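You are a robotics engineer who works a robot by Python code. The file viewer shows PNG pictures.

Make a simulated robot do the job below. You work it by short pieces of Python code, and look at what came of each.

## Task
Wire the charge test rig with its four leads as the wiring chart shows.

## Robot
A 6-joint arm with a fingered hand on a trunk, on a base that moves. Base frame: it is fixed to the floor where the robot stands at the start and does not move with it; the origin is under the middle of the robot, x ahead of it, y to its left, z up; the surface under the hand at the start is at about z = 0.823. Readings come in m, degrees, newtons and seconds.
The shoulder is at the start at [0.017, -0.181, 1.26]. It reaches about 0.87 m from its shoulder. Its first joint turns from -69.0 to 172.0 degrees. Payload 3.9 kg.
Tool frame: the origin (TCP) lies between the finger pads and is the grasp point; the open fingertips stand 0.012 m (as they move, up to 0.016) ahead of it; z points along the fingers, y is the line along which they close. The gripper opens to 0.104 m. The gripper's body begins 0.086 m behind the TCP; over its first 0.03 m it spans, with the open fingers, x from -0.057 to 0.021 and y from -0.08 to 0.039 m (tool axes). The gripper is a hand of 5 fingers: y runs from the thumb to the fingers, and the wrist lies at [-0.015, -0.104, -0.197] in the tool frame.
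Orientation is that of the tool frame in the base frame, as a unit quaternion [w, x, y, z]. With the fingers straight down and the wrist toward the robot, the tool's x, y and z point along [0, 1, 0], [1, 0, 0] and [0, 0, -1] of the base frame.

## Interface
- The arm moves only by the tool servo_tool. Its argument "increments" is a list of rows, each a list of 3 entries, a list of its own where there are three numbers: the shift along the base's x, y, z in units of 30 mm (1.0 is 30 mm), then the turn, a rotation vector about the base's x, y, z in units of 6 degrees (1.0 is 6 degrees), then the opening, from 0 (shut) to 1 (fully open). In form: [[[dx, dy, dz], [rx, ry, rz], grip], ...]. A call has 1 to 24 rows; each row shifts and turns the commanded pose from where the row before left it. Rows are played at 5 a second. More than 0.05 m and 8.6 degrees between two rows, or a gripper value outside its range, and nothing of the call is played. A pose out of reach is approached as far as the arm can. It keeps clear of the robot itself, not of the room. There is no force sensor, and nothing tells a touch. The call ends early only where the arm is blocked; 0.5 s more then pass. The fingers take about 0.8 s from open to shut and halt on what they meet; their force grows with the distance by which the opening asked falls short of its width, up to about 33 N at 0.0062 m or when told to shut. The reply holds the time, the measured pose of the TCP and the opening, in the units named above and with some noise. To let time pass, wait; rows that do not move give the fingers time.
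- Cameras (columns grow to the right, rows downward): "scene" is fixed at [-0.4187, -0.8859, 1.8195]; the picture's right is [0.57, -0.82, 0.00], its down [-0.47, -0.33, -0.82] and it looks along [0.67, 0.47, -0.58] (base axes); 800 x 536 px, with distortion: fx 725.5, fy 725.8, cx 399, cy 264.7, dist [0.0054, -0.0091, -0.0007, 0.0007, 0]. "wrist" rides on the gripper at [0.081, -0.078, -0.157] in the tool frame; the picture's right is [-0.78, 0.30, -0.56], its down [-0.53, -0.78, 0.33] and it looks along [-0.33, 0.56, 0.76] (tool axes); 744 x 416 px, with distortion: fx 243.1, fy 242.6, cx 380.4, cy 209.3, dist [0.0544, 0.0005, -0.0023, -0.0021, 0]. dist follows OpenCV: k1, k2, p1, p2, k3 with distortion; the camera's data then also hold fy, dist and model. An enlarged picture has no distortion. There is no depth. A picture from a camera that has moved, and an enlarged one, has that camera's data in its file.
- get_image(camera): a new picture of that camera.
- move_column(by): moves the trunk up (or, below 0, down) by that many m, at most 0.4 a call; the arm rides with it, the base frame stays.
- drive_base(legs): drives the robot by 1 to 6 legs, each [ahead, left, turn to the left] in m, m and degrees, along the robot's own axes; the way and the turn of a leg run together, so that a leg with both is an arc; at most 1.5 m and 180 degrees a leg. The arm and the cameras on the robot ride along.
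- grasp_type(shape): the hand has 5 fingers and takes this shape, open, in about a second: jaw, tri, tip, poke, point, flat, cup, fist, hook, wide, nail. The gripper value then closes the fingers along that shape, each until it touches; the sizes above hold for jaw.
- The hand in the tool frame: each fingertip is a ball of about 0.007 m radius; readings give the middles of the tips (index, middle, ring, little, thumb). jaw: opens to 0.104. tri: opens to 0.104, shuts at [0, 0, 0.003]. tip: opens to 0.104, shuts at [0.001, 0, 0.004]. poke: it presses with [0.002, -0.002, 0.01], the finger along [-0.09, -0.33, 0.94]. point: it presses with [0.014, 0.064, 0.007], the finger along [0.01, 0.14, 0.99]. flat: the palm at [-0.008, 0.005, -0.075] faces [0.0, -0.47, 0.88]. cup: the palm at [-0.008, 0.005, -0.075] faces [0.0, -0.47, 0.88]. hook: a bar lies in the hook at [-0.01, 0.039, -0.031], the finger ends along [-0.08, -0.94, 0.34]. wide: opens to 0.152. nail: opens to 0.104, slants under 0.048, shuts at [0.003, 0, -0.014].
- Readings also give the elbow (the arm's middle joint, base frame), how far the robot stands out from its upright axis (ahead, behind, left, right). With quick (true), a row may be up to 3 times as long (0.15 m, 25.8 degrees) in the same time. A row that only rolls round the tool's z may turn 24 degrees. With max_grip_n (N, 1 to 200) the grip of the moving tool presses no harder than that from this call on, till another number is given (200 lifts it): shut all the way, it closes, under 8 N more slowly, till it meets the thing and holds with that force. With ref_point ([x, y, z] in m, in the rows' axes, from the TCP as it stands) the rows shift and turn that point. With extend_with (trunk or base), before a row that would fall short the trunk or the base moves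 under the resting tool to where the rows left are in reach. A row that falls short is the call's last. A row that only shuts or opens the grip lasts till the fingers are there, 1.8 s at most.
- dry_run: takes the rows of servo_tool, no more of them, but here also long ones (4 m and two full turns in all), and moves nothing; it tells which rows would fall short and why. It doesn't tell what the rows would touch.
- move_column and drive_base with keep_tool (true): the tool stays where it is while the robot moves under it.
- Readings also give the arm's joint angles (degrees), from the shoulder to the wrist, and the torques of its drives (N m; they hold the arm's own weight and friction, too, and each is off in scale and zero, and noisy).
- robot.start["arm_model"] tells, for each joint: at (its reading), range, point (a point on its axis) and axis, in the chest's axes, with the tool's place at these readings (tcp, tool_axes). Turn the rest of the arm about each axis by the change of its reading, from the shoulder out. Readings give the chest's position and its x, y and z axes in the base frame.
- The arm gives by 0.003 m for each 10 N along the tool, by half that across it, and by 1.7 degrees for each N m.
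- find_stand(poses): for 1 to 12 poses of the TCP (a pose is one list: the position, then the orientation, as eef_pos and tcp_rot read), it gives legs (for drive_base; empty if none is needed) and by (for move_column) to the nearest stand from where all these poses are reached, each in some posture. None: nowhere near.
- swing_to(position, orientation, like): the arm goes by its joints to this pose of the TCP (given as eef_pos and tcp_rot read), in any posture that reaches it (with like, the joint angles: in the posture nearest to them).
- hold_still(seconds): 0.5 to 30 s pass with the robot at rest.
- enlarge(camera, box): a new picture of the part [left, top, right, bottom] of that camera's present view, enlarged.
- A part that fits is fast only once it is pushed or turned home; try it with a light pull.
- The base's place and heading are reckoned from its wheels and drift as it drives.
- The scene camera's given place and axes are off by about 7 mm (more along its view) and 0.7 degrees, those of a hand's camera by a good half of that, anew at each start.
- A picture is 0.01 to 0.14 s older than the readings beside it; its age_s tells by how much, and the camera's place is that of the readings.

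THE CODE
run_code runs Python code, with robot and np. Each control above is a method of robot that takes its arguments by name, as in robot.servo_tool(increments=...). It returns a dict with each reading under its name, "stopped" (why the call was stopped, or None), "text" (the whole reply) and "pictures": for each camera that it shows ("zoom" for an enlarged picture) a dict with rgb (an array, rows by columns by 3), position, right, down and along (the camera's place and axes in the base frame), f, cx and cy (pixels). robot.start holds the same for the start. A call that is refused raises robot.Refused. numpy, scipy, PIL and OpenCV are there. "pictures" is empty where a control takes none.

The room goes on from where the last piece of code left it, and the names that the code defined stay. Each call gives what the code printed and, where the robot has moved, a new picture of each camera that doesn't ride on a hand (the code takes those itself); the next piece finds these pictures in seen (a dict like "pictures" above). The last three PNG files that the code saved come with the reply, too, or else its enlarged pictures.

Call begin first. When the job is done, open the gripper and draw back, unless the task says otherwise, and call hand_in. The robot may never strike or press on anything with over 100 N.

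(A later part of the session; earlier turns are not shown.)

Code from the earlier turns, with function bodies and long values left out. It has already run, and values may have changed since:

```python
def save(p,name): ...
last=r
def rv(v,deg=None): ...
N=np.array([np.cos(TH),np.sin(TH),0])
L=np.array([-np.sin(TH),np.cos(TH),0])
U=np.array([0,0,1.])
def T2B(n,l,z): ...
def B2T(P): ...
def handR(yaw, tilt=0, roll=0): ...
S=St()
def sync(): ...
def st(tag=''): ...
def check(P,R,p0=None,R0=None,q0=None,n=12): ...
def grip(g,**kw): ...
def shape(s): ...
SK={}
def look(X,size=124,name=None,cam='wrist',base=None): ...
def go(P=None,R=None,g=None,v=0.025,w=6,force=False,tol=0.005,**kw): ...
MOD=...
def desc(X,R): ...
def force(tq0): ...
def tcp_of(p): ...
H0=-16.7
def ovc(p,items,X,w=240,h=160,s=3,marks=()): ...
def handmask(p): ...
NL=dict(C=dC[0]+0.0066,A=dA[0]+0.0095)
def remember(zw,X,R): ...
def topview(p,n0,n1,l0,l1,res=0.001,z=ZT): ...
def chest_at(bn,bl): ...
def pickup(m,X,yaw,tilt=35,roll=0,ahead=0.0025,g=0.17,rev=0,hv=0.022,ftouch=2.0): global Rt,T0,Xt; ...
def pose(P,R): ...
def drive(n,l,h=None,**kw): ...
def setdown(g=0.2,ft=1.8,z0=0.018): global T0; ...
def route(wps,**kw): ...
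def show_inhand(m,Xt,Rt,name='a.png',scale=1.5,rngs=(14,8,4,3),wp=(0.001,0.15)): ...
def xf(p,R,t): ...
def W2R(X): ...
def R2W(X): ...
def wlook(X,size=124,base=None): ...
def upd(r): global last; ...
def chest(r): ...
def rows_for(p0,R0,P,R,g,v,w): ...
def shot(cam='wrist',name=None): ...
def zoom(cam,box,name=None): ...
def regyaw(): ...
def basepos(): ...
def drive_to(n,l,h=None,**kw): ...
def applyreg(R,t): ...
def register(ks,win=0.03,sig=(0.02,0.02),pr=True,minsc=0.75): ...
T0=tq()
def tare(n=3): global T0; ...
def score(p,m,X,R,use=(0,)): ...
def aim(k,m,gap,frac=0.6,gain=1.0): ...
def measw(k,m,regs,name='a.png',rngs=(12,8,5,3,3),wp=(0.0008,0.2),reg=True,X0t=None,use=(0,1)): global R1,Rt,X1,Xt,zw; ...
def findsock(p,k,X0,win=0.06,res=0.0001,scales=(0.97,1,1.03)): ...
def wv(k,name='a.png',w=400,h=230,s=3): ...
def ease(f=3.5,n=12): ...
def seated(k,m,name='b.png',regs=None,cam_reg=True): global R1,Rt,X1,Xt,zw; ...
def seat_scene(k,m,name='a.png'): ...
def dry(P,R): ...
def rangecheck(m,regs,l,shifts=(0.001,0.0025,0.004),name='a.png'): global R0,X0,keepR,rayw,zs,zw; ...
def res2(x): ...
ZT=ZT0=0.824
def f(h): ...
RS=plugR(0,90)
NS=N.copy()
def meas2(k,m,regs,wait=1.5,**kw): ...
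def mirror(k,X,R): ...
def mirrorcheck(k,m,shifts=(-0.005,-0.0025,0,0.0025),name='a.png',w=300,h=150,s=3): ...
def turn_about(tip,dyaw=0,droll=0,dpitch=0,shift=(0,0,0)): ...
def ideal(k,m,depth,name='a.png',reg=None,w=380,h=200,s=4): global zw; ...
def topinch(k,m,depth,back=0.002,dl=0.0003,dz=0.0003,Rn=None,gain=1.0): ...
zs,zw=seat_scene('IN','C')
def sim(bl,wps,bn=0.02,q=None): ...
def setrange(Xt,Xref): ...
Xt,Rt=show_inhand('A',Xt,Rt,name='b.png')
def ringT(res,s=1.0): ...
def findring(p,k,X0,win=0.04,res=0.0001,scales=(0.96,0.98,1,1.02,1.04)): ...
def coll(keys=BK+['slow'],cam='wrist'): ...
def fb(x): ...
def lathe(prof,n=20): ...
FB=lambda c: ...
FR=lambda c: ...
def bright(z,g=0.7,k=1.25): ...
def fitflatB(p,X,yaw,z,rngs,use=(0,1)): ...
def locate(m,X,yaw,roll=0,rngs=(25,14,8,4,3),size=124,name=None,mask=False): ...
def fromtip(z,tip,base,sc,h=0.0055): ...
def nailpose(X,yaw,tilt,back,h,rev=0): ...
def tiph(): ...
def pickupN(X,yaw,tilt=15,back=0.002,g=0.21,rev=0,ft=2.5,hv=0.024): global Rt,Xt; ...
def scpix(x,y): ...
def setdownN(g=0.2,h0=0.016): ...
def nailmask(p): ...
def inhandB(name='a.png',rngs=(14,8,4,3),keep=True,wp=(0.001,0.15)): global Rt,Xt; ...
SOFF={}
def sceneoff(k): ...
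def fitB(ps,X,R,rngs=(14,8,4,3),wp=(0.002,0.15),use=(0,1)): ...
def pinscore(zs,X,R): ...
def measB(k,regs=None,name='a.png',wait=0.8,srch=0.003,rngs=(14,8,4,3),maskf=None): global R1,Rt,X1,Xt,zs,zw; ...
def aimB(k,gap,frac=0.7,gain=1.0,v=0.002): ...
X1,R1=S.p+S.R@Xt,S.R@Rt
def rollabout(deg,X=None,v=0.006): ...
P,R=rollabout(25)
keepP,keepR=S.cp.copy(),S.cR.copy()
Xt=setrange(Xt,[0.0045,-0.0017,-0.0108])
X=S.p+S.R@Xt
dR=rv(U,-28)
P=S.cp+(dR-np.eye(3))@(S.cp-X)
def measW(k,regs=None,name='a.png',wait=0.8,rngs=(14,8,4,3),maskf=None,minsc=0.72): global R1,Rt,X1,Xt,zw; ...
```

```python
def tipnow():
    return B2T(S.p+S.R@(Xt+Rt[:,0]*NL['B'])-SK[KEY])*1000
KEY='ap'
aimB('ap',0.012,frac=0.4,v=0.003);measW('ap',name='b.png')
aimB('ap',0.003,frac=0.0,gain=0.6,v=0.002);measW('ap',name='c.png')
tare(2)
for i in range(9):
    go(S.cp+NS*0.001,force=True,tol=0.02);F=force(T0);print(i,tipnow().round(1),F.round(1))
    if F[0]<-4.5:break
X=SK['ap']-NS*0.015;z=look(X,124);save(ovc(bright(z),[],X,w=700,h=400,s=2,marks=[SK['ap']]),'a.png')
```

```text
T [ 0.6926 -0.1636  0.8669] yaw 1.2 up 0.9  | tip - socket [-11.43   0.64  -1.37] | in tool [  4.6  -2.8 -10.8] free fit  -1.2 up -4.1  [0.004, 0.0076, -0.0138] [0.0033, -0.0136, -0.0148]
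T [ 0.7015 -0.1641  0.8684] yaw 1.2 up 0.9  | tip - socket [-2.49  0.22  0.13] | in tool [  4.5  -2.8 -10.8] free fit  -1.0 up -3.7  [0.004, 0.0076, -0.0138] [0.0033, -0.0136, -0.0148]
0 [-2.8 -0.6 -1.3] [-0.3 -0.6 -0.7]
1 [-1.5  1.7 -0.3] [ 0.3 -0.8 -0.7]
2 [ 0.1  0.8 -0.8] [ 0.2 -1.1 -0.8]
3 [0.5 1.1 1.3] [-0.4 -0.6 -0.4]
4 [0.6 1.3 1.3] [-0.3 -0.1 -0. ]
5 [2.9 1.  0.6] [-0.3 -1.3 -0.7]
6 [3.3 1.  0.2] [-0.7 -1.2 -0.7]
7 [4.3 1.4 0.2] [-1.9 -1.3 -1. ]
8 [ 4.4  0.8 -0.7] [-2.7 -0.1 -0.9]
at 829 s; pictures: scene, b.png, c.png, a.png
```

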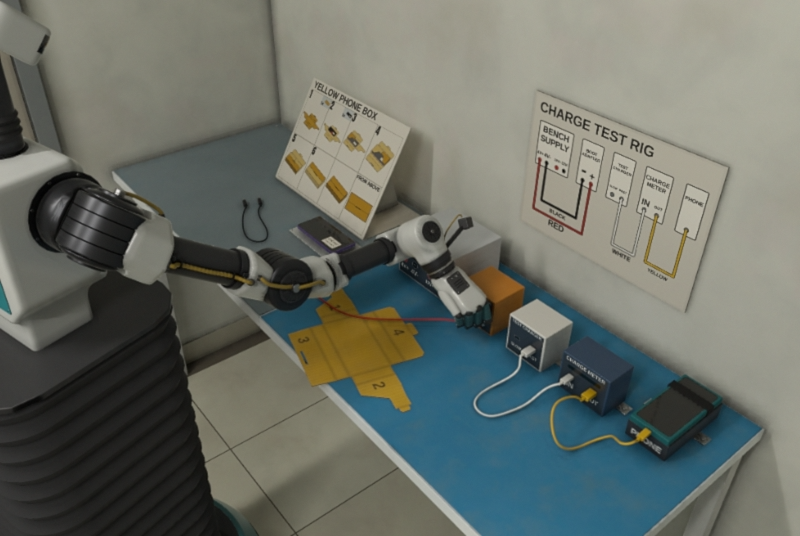

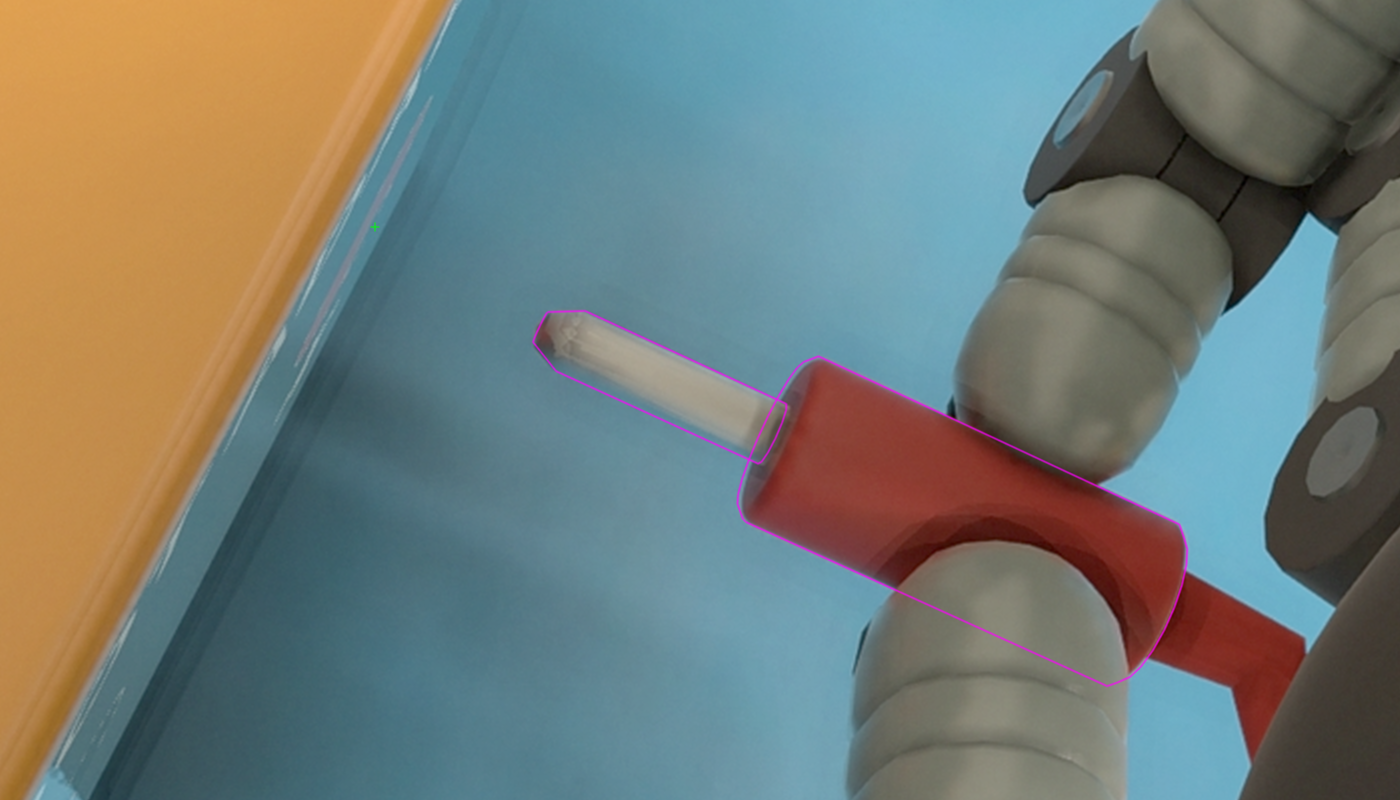

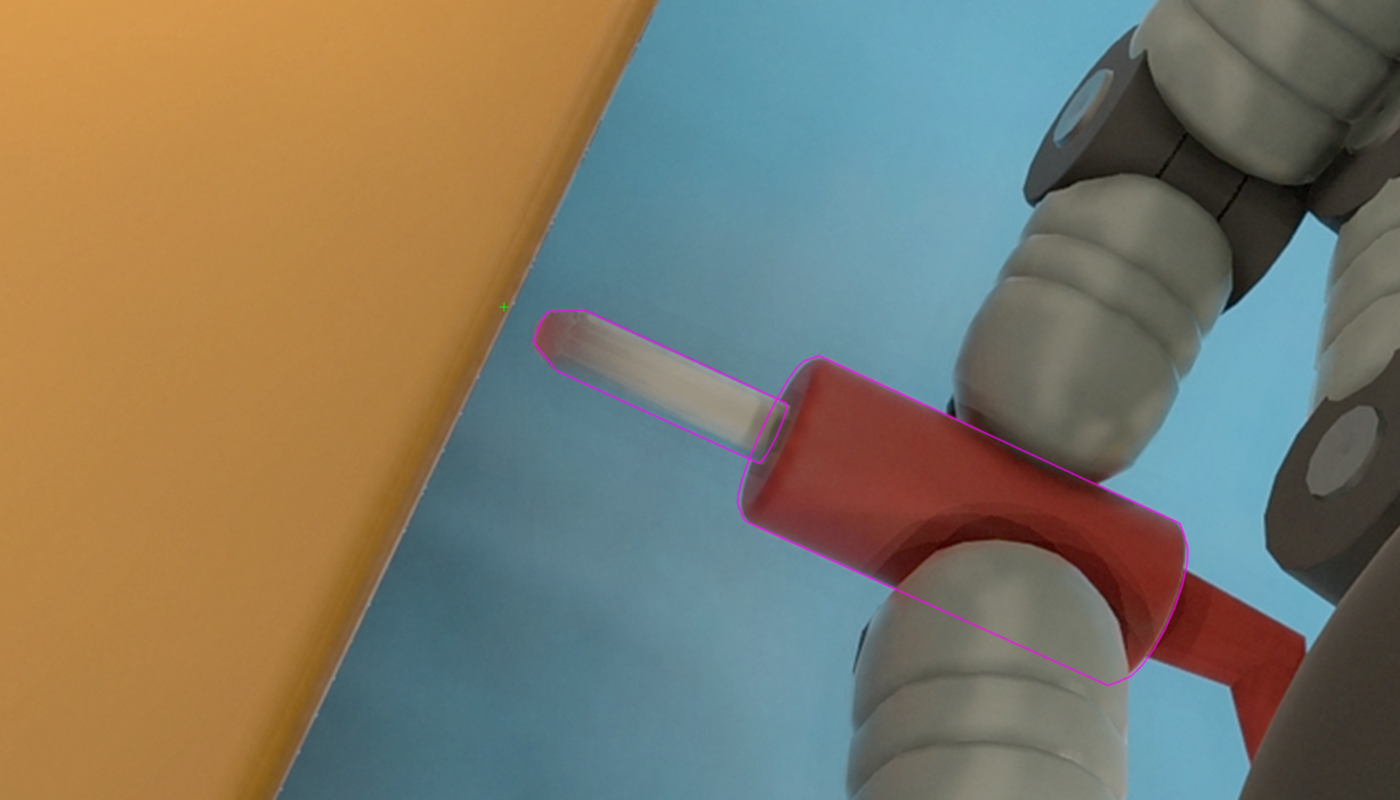

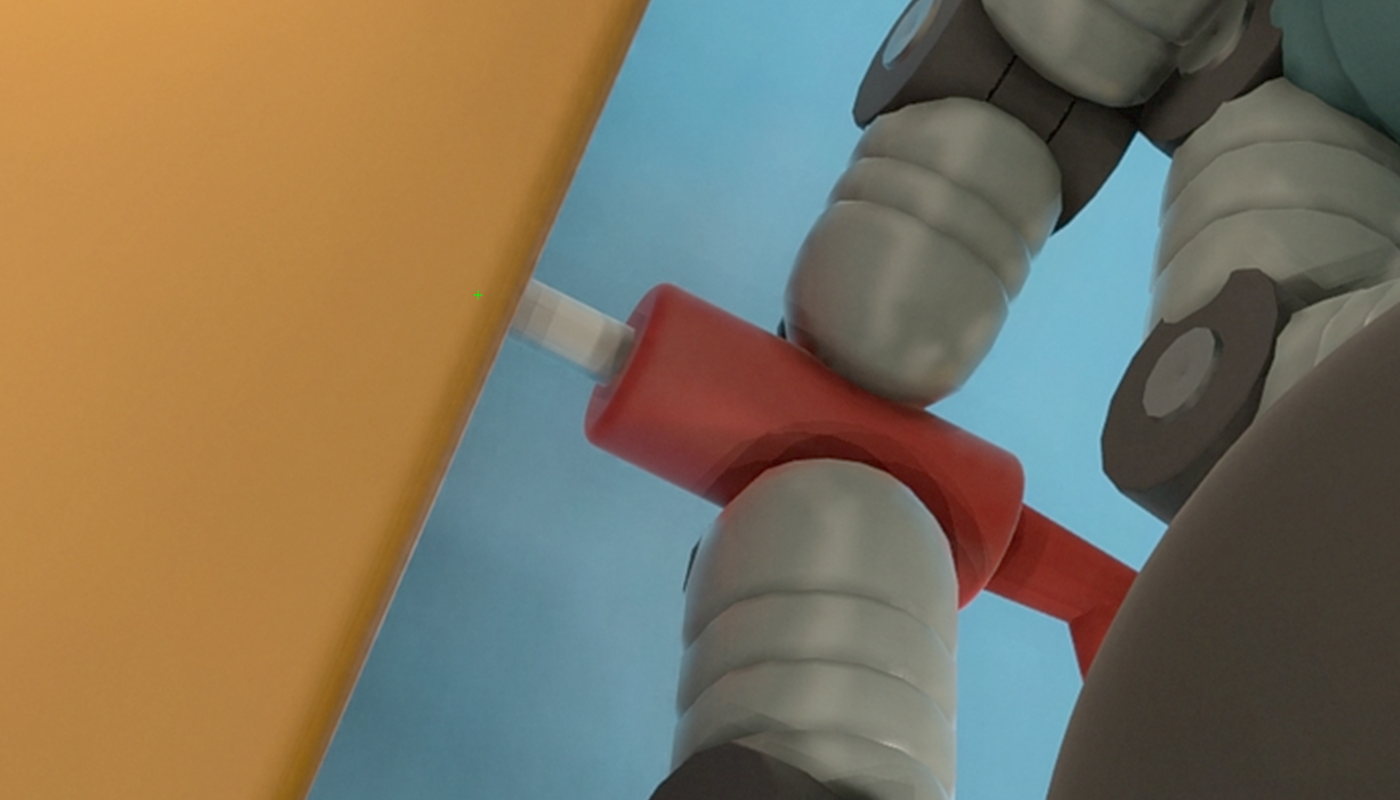

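```python
def pushB(n,fmax,d=None,step=0.001):
    for i in range(n):
        go(S.cp+(NS if d is None else d)*step,force=True,tol=0.02);F=force(T0);print(i,tipnow().round(1),F.round(1))
        if F[0]<-fmax:break
def viewB(name='a.png',depth=None):
    X=SK[KEY]-NS*0.015;z=look(X,124);it=[] if depth is None else [('B',SK[KEY]-NS*(NL['B']-depth),RS)]
    save(ovc(bright(z),it,X,w=600,h=380,s=2,marks=[SK[KEY]]),name);print(last['grip_width'],last['fingertips'][0],last['fingertips'][4])
go(S.cp-L*0.001,force=True);grip(0.0,max_grip_n=14)
pushB(8,9)
viewB(depth=0.010)
```

```text
0 [ 6.5 -0.5 -0.4] [-3.3 -0.5 -0.8]
1 [ 8.4  0.  -0.6] [-2.9  0.5 -1.1]
2 [ 8.5  0.  -0.7] [-4.2  1.6 -1.2]
3 [10.6  0.5 -0.6] [-2.4  0.5 -0.8]
4 [10.6  0.6 -0.8] [-2.4  0.3 -1.5]
5 [11.6  2.1 -0. ] [-2.2 -0.6 -1.2]
6 [11.6  2.1 -0.2] [-2.5  0.   0.2]
7 [11.6  0.  -0.8] [-6.1  0.9 -1.1]
0.0027 [0.0043, 0.0076, -0.0129] [0.0018, -0.0127, -0.0151]
at 834 s; pictures: scene, a.png
```

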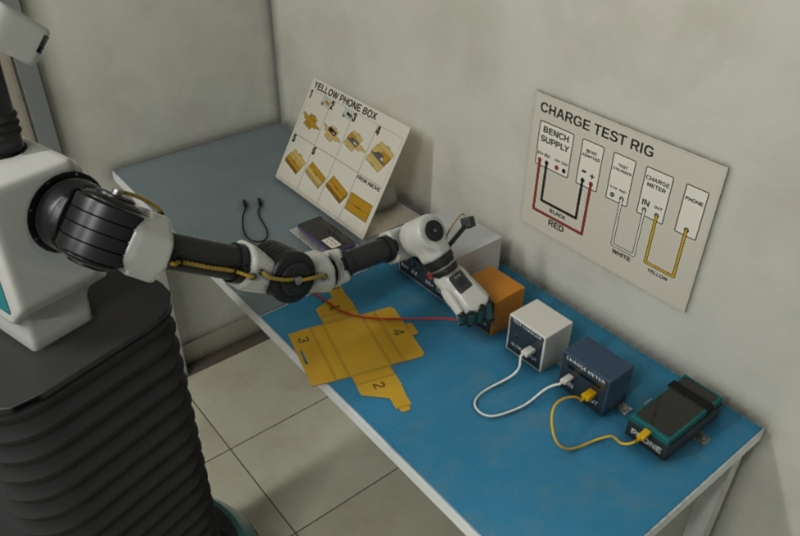

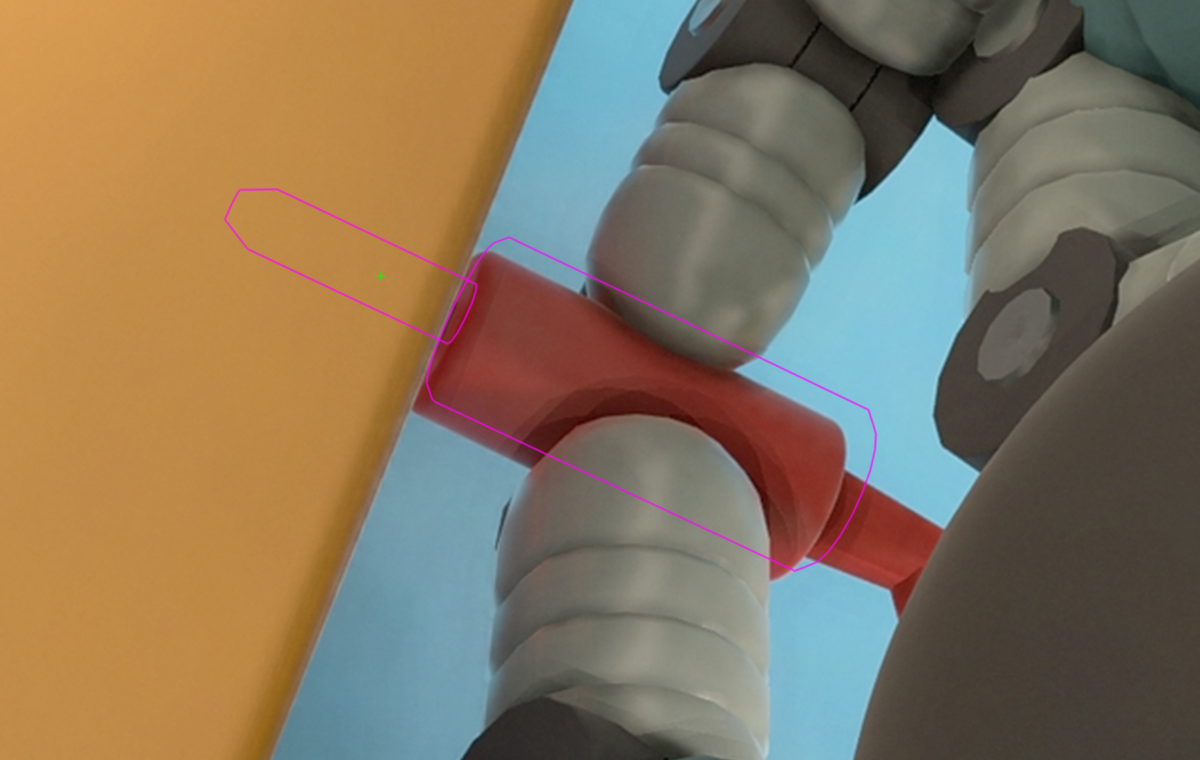

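```python
grip(0.0,max_grip_n=18)
pushB(8,10.5)
upd(robot.hold_still(seconds=0.6));print(force(T0).round(1))
viewB(depth=0.0155)
```

```text
0 [11.9  0.2 -0.6] [-7.1  1.2 -1.1]
1 [12.1  0.2 -0.7] [-8.2  1.6 -0.8]
2 [12.6 -0.7 -0.6] [-7.5  0.3 -1.6]
3 [13.1 -1.  -0.6] [-9.1  0.9 -1. ]
4 [15.6  0.2 -0.9] [-10.7   1.2  -1.3]
[-10.8   1.7  -1. ]
0.0033 [0.0047, 0.0073, -0.0137] [0.0028, -0.0134, -0.0145]
at 837 s; pictures: scene, a.png
```

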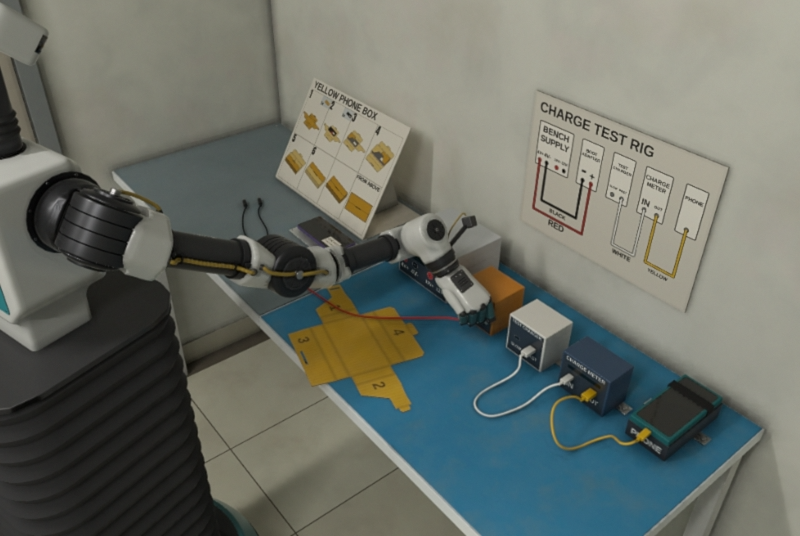

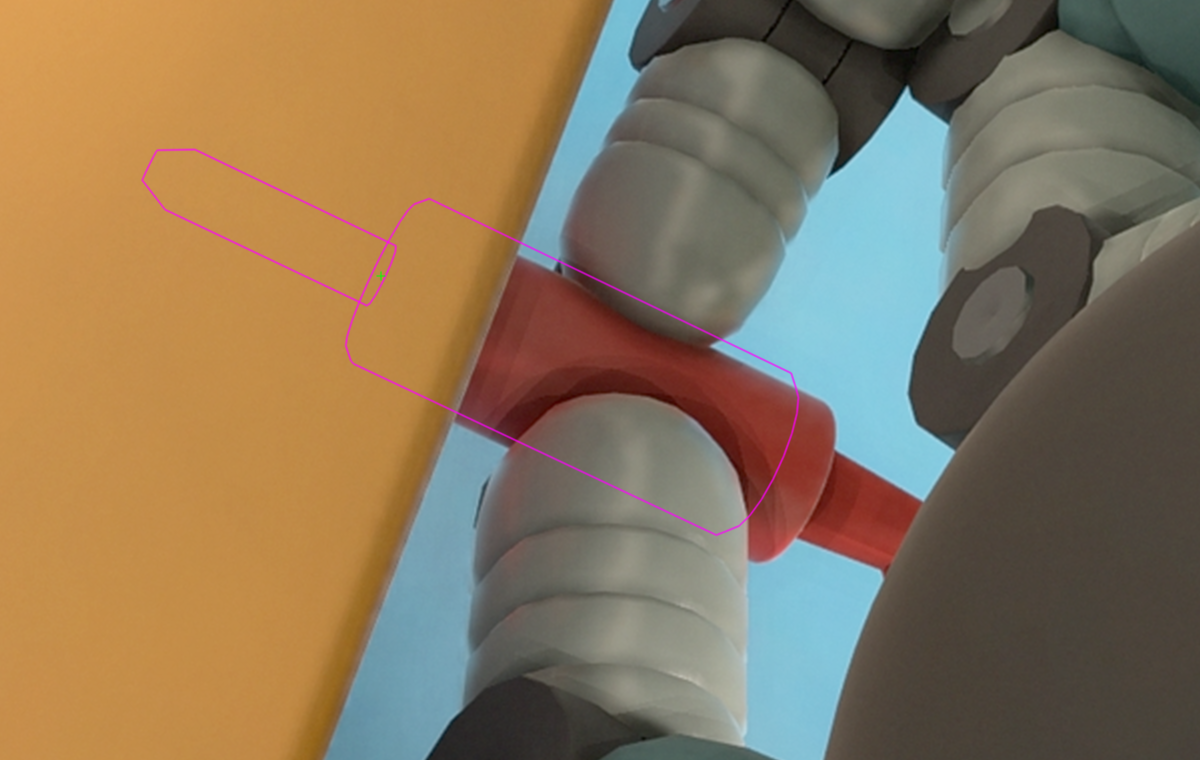

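```python
grip(0.0,max_grip_n=25)
pushB(6,15.5)
upd(robot.hold_still(seconds=0.6));print(force(T0).round(1))
viewB(depth=0.0155)
```

```text
0 [17.1  1.5 -1.9] [-7.3  0.1 -1.3]
1 [17.3  1.6 -1.8] [-8.1  1.7 -1.4]
2 [18.4  0.1 -0.5] [-7.8  0.7 -1.6]
3 [18.6  0.1 -0.6] [-10.5   1.8  -1.9]
4 [18.6  0.1 -0.7] [-10.9   1.8  -1.3]
5 [19.   0.1 -0.8] [-13.8   1.7  -1. ]
[-14.4   2.3  -0.7]
0.0032 [0.0037, 0.0062, -0.0137] [0.0028, -0.0134, -0.0145]
at 840 s; pictures: scene, a.png
```

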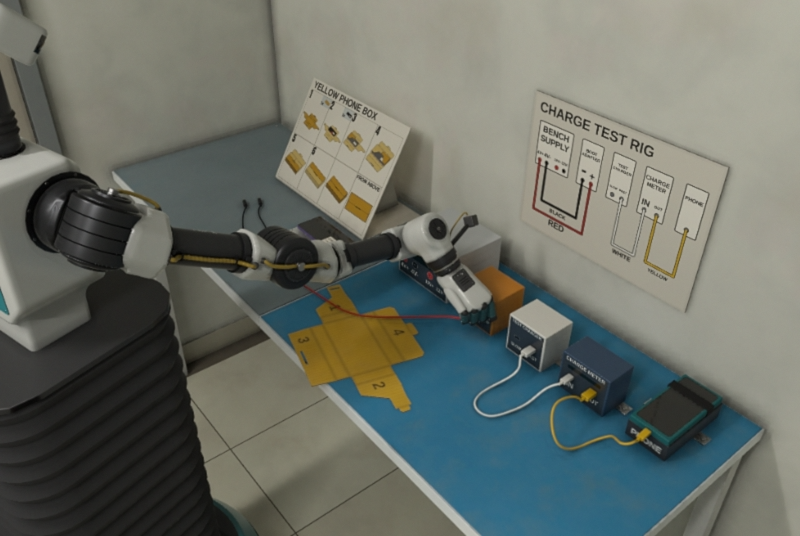

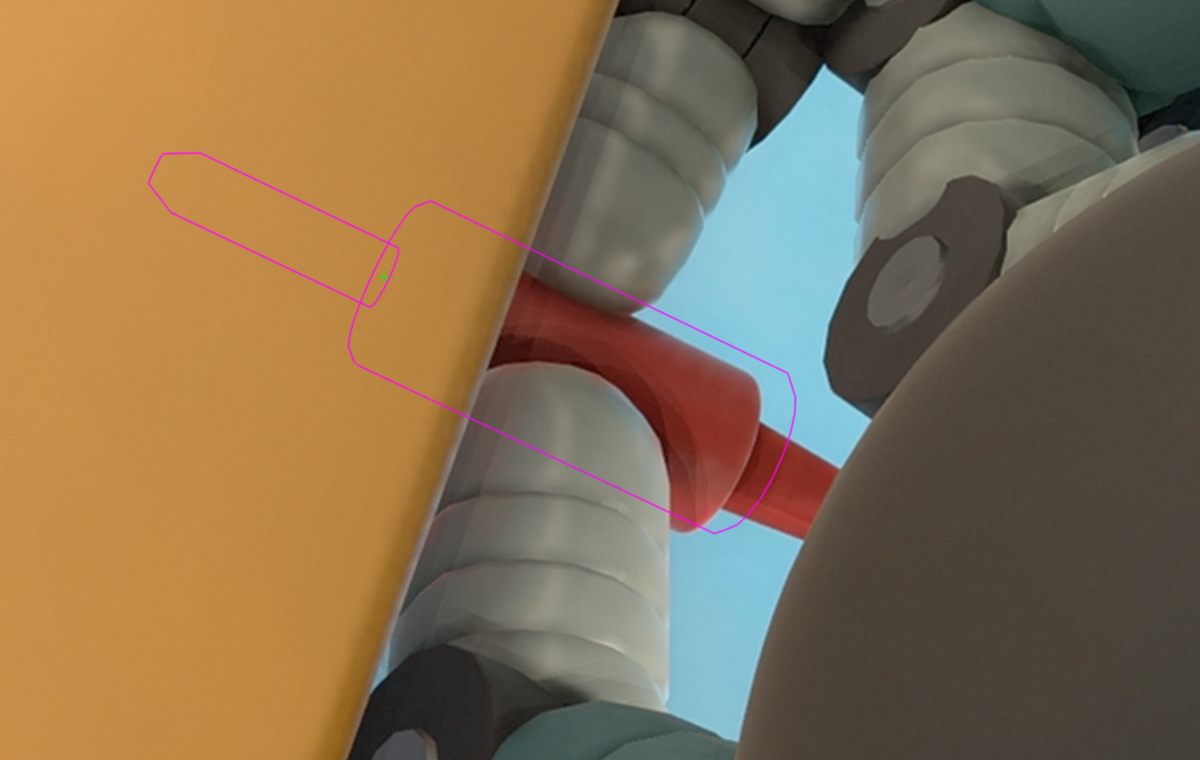

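```python
def releaseB(g=0.2,f=4.5):
    for i in range(8):
        go(S.cp-NS*0.001,force=True,tol=0.02);F=force(T0)
        if F[0]>-f:break
    print('eased',i,F.round(1));grip(g);upd(robot.hold_still(seconds=0.5))
def seatB(k,name='a.png',regs=None,use_w=True):
    X0=SK[k]-NS*0.0131
    if regs:register(regs,sig=(0.003,0.004),minsc=0.72)
    zs=look(X0,133,cam='scene');zs['position']=zs['position']+SOFF.get(k,0)
    ims=[ovc(bright(zs),[([MOD['B'][0]],X0,RS)],X0,w=130,h=100,s=6,marks=[SK[k]])]
    zw=look(X0,124)
    if zw is not None:ims.append(ovc(bright(zw),[([MOD['B'][0]],X0,RS)],X0,w=400,h=300,s=2,marks=[SK[k]]))
    save(np.hstack(ims),name);return zs,zw
releaseB()
viewB('b.png',depth=0.0155)
go(S.cp+U*0.022-NS*0.003,v=0.005);go(S.cp+U*0.015-NS*0.06,v=0.012);sync()
go(S.cp-NS*0.02,handR(H0-10,30,0),v=0.012)
zs,zw=seatB('ap',regs=['am','slow','m12']);st()
```

```text
eased 4 [-3.4 -0.1 -2.5]
0.021 [0.0021, 0.018, -0.0143] [0.0027, -0.0178, -0.015]
reg ['am', 'slow'] step [-0.4  0.9  0.2] [-0.01 -0.   -0.01] res [0.01 0.03]
 T [ 0.6382 -0.1671  0.8949] err [ 1.  -0.7  1.8] rot err [-0.1 -0.2  0.2] w 0.021 q [ 25.8  15.   77.4 -31.5 -90.4 117.5] elb [ 0.25 -0.04  0.98] t 849.7
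at 850 s; pictures: scene, b.png, a.png
```

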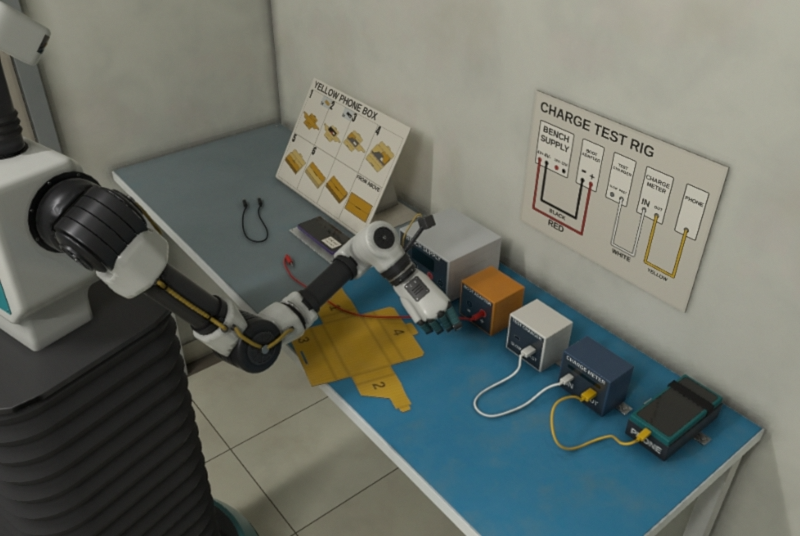

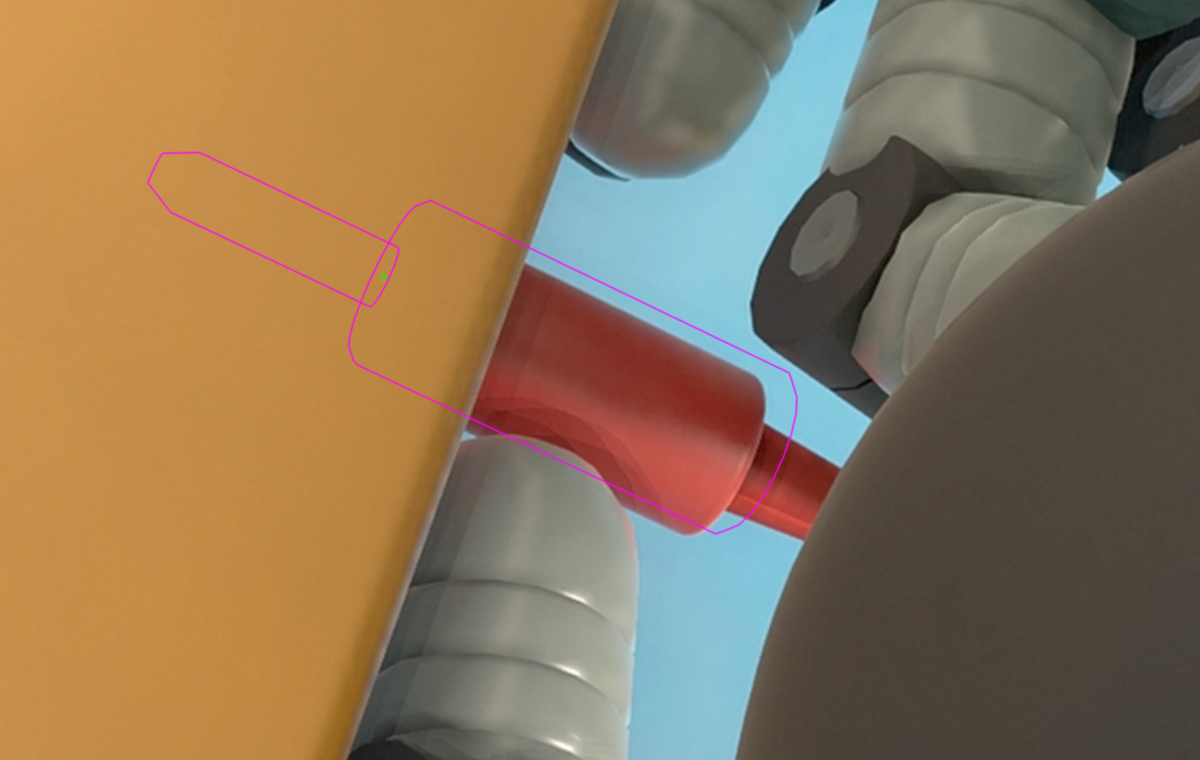

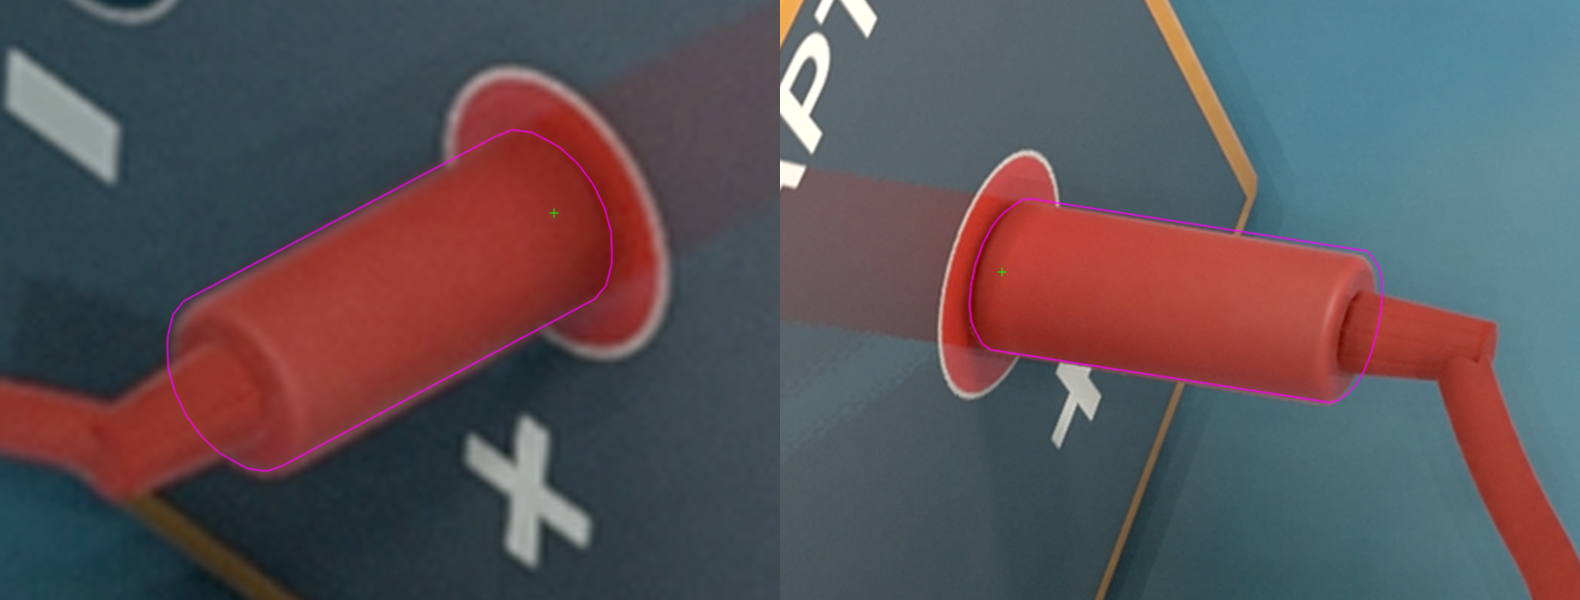

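```python
go(S.cp+U*0.03-N*0.02,handR(H0+10,25,0),v=0.012)
zs=zoom('scene',[220,200,420,334],'b.png');save(topview(zs,0.36,0.74,-0.1,0.7,res=0.0006,z=ZT+0.004),'a.png')
```

```text
at 851 s; pictures: scene, b.png, a.png
```

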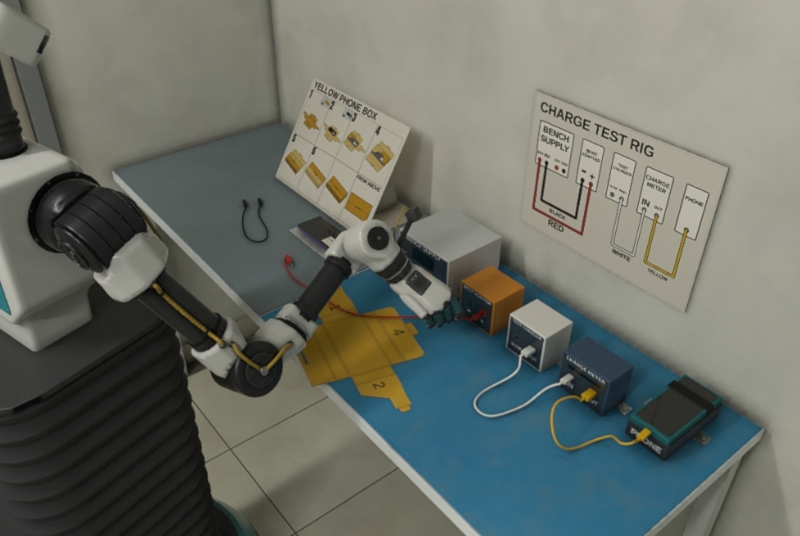

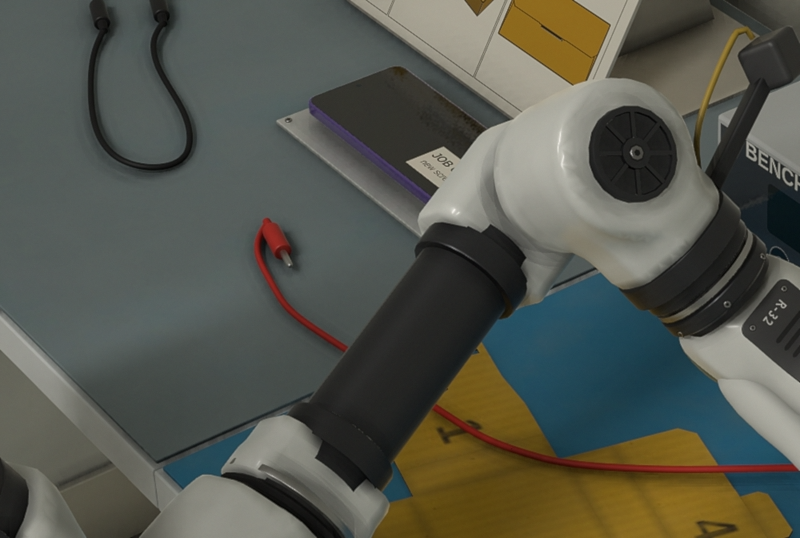

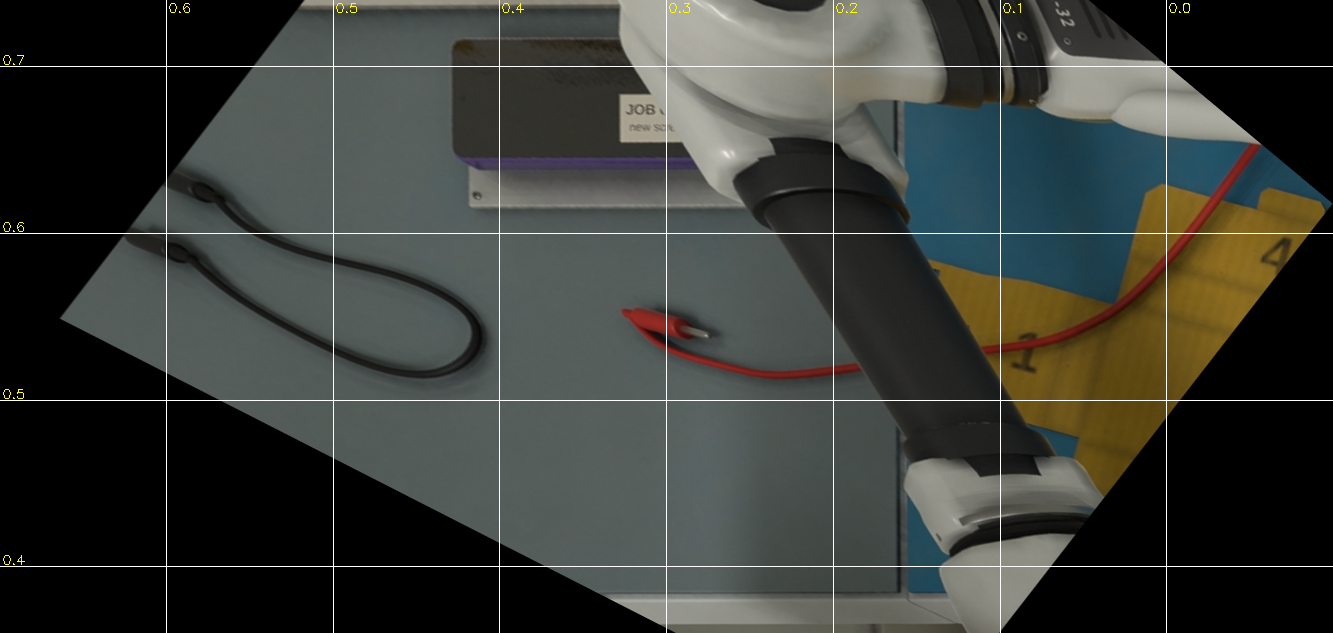

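```python
go(T2B(0.56,-0.15,0.92),handR(H0+10,20,0),v=0.015)
drive(-0.01,0.40)
register(['p4','m4','p12','m12'],win=0.06)
drive(-0.02,0.58)
go(T2B(0.53,0.275,0.90),handR(H0+20,10,0),v=0.015)
shape('poke');print(last['fingertips'])
XR=T2B(0.544,0.30,ZT+0.0055)
z=look(XR,200);save(topview(z,0.48,0.63,0.2,0.38,res=0.0002,z=ZT+0.004),'a.png');shot('wrist','b.png');st()
```

```text
base (array([-0.011 ,  0.3934]), np.float64(-0.5093044928868431)) 854.2
reg ['p4', 'm4', 'p12', 'm12'] step [ 1.1 -2.4  0.1] [-0.   -0.   -0.12] res [0.06 0.1  0.03 0.05]
base (array([-0.0172,  0.5818]), np.float64(-0.4328309988771921)) 857.2
[[0.0019, 0.0042, 0.004], [-0.0089, -0.0033, -0.0449], [-0.0247, -0.006, -0.0517], [-0.0374, -0.008, -0.055], [0.0124, -0.0003, -0.0367]]
 T [0.5324 0.2768 0.8994] err [ 2.4  1.8 -0.6] rot err [-0.  -0.   0.1] w 0.0 q [  13.1   22.1  102.   -14.6 -100.7   82.9] elb [0.15 0.33 0.97] t 861.2
at 861 s; pictures: scene, a.png, b.png
```

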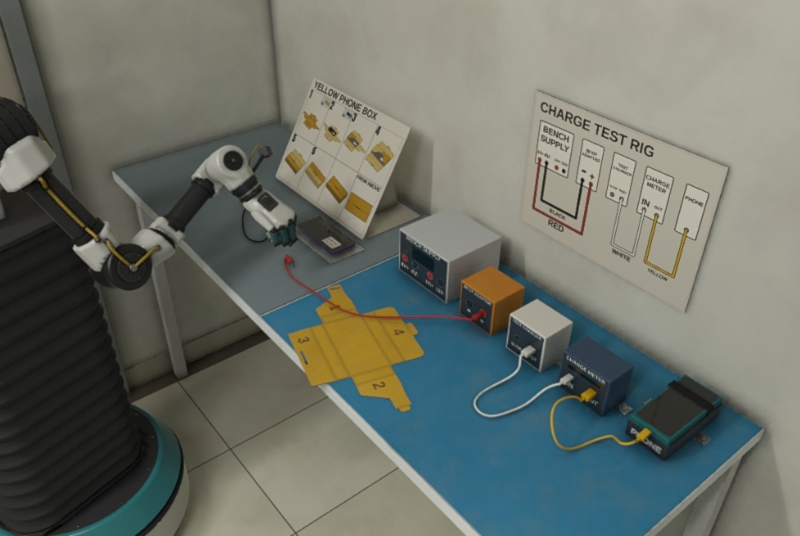

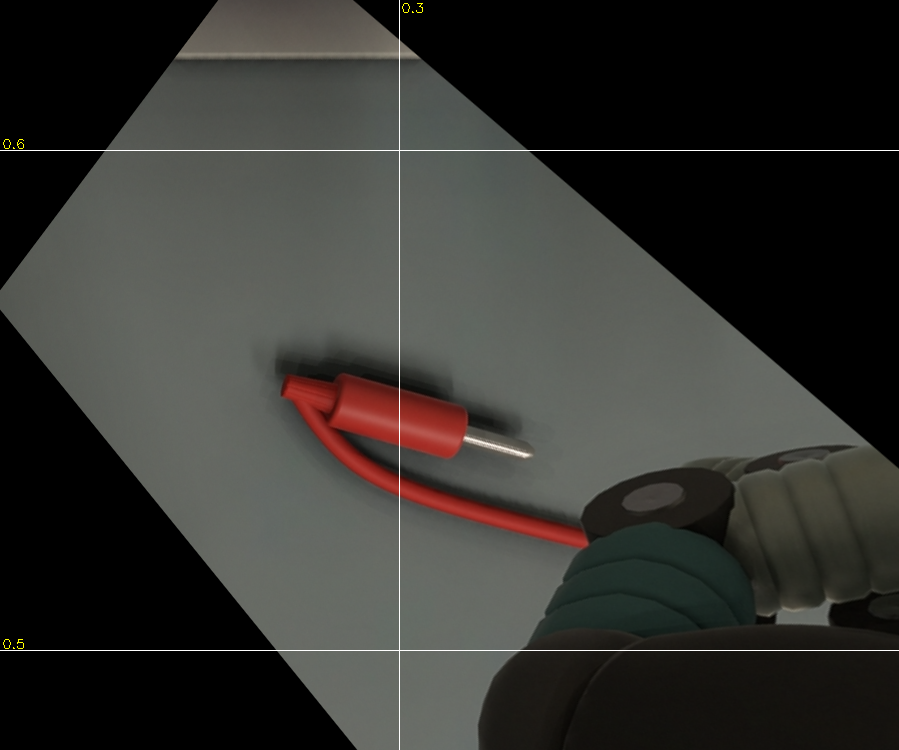

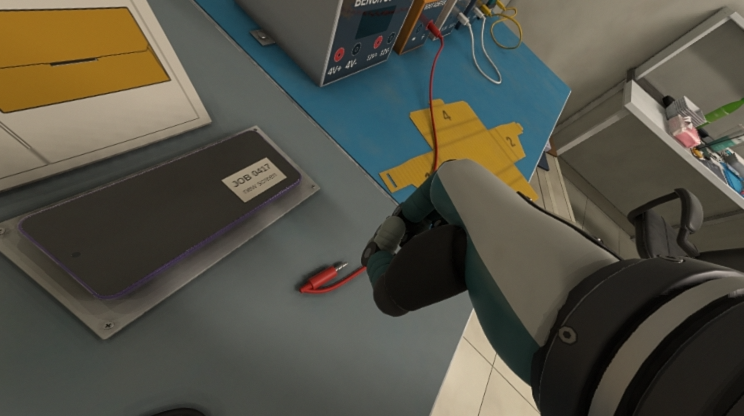

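```python
POKE=np.array([0.002,0.003,0.004])
def fingerto(n_,l_,h,v=0.004): go(T2B(n_,l_,ZT+h)-S.cR@POKE,v=v)
def fpos(): X=B2T(S.p+S.R@POKE);X[2]-=ZT;return X.round(4)
TL=np.array([0.553,0.3224])
def arc(a,r=0.044): return TL+r*np.array([np.cos(np.radians(a)),np.sin(np.radians(a))])
fingerto(*arc(-116.5),0.03,v=0.012);upd(robot.hold_still(seconds=0.5));e=fpos()-np.r_[arc(-116.5),0.03];print(e)
fingerto(*(arc(-116.5)-e[:2]*0.8),0.0125);tare(2);print(fpos())
fingerto(*(arc(-116.5)-e[:2]*0.8),0.009,v=0.002);print(fpos(),force(T0).round(1))
zs=look(XR,100,cam='scene');save(ovc(zs,[],XR,w=300,h=220,s=3),'b.png')
for a in range(-106,-60,10):fingerto(*(arc(a)-e[:2]*0.8),0.009,v=0.003)
print(fpos(),force(T0).round(1))
zs=look(XR,100,cam='scene');save(ovc(zs,[],XR,w=300,h=220,s=3),'c.png')
z=look(XR,200);save(topview(z,0.48,0.63,0.2,0.38,res=0.0002,z=ZT+0.004),'a.png')
```

```text
[ 0.0018  0.0021 -0.0009]
[0.5341 0.2817 0.0118]
[0.5329 0.2819 0.0092] [-0.7  0.6  1.2]
[0.5718 0.2822 0.0091] [-4.5  0.3  1.1]
at 870 s; pictures: scene, b.png, c.png, a.png
```

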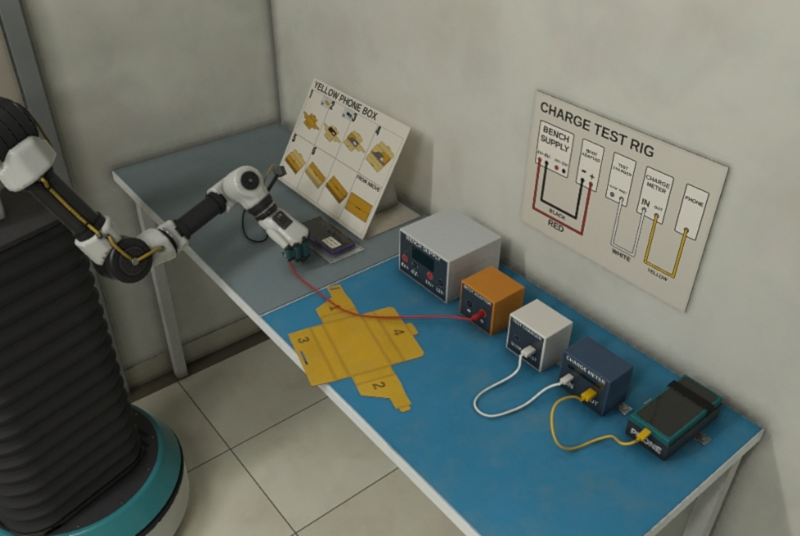

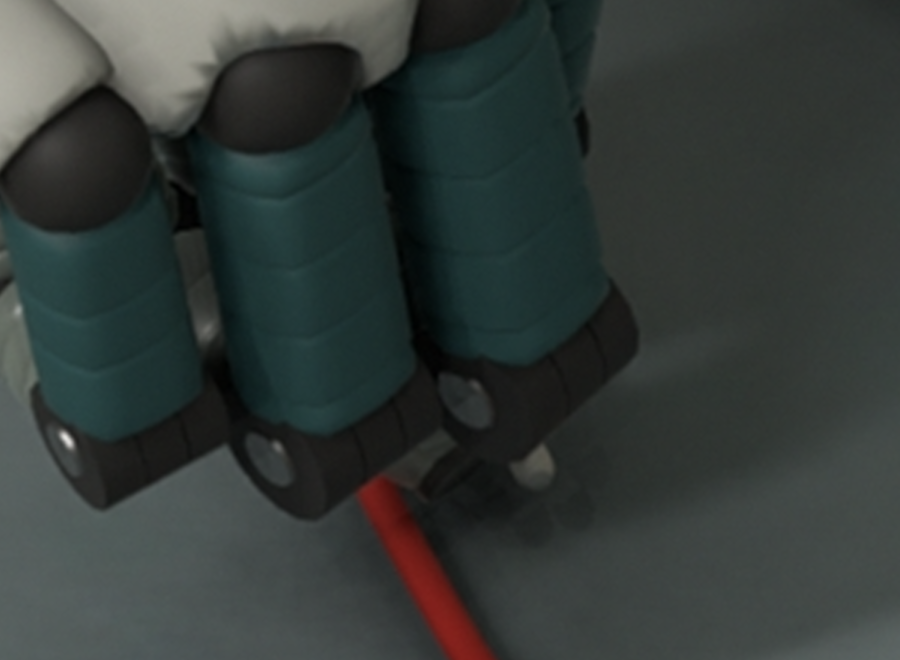

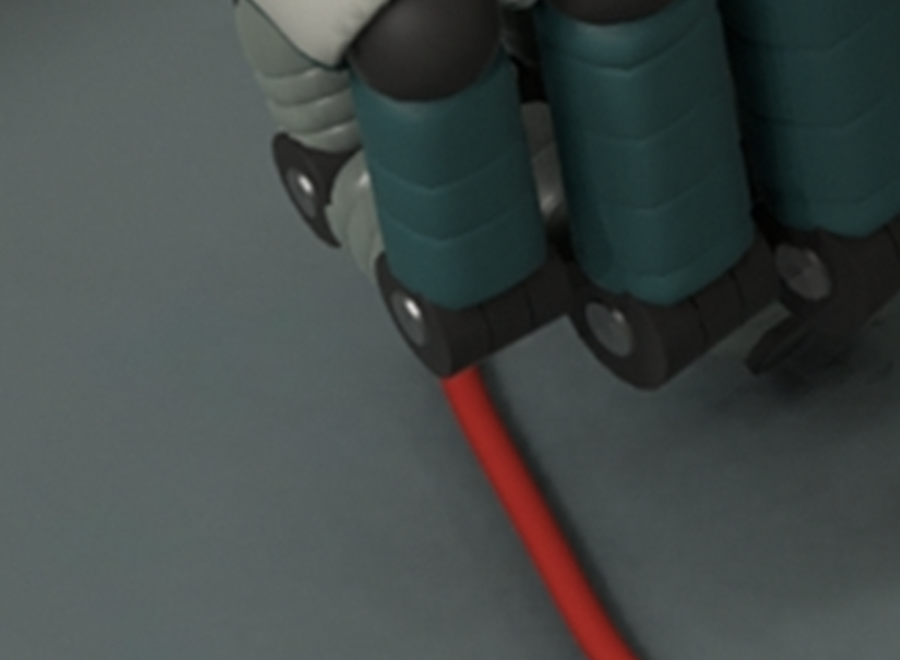

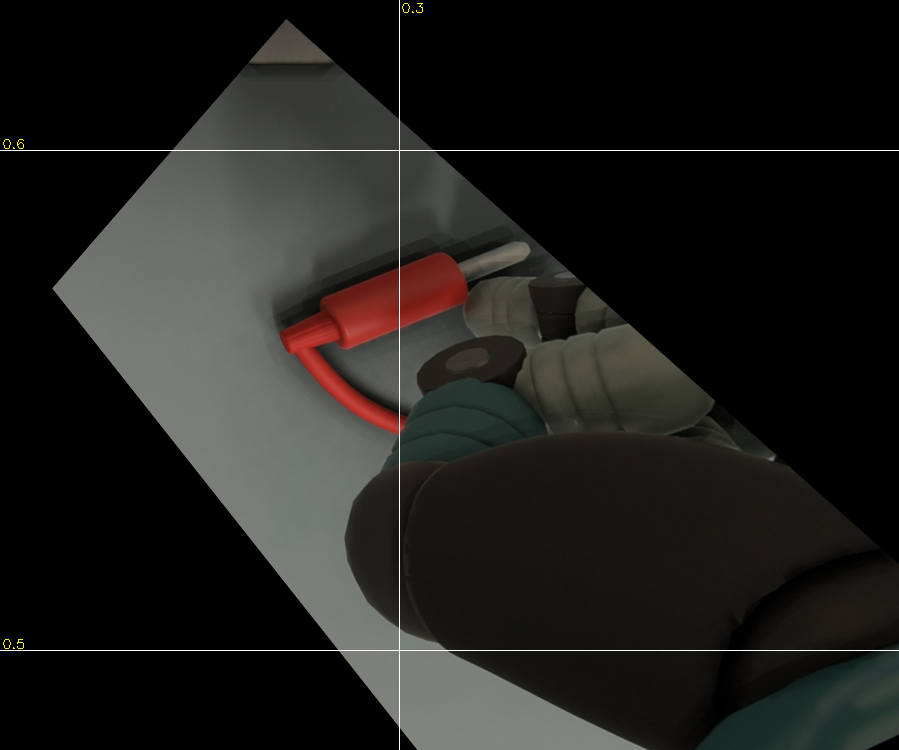

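```python
TL=np.array([0.564,0.3235])
for a in (-74,-64,-54,-44):fingerto(*(arc(a,0.045)-e[:2]*0.8),0.0095,v=0.003)
print(fpos(),force(T0).round(1))
XR=T2B(0.585,0.305,ZT+0.0055)
z=look(XR,200);save(topview(z,0.50,0.65,0.2,0.38,res=0.0002,z=ZT+0.004),'a.png')
```

```text
[0.5965 0.2927 0.0079] [-5.5 -1.2  0.6]
at 874 s; pictures: scene, a.png
```

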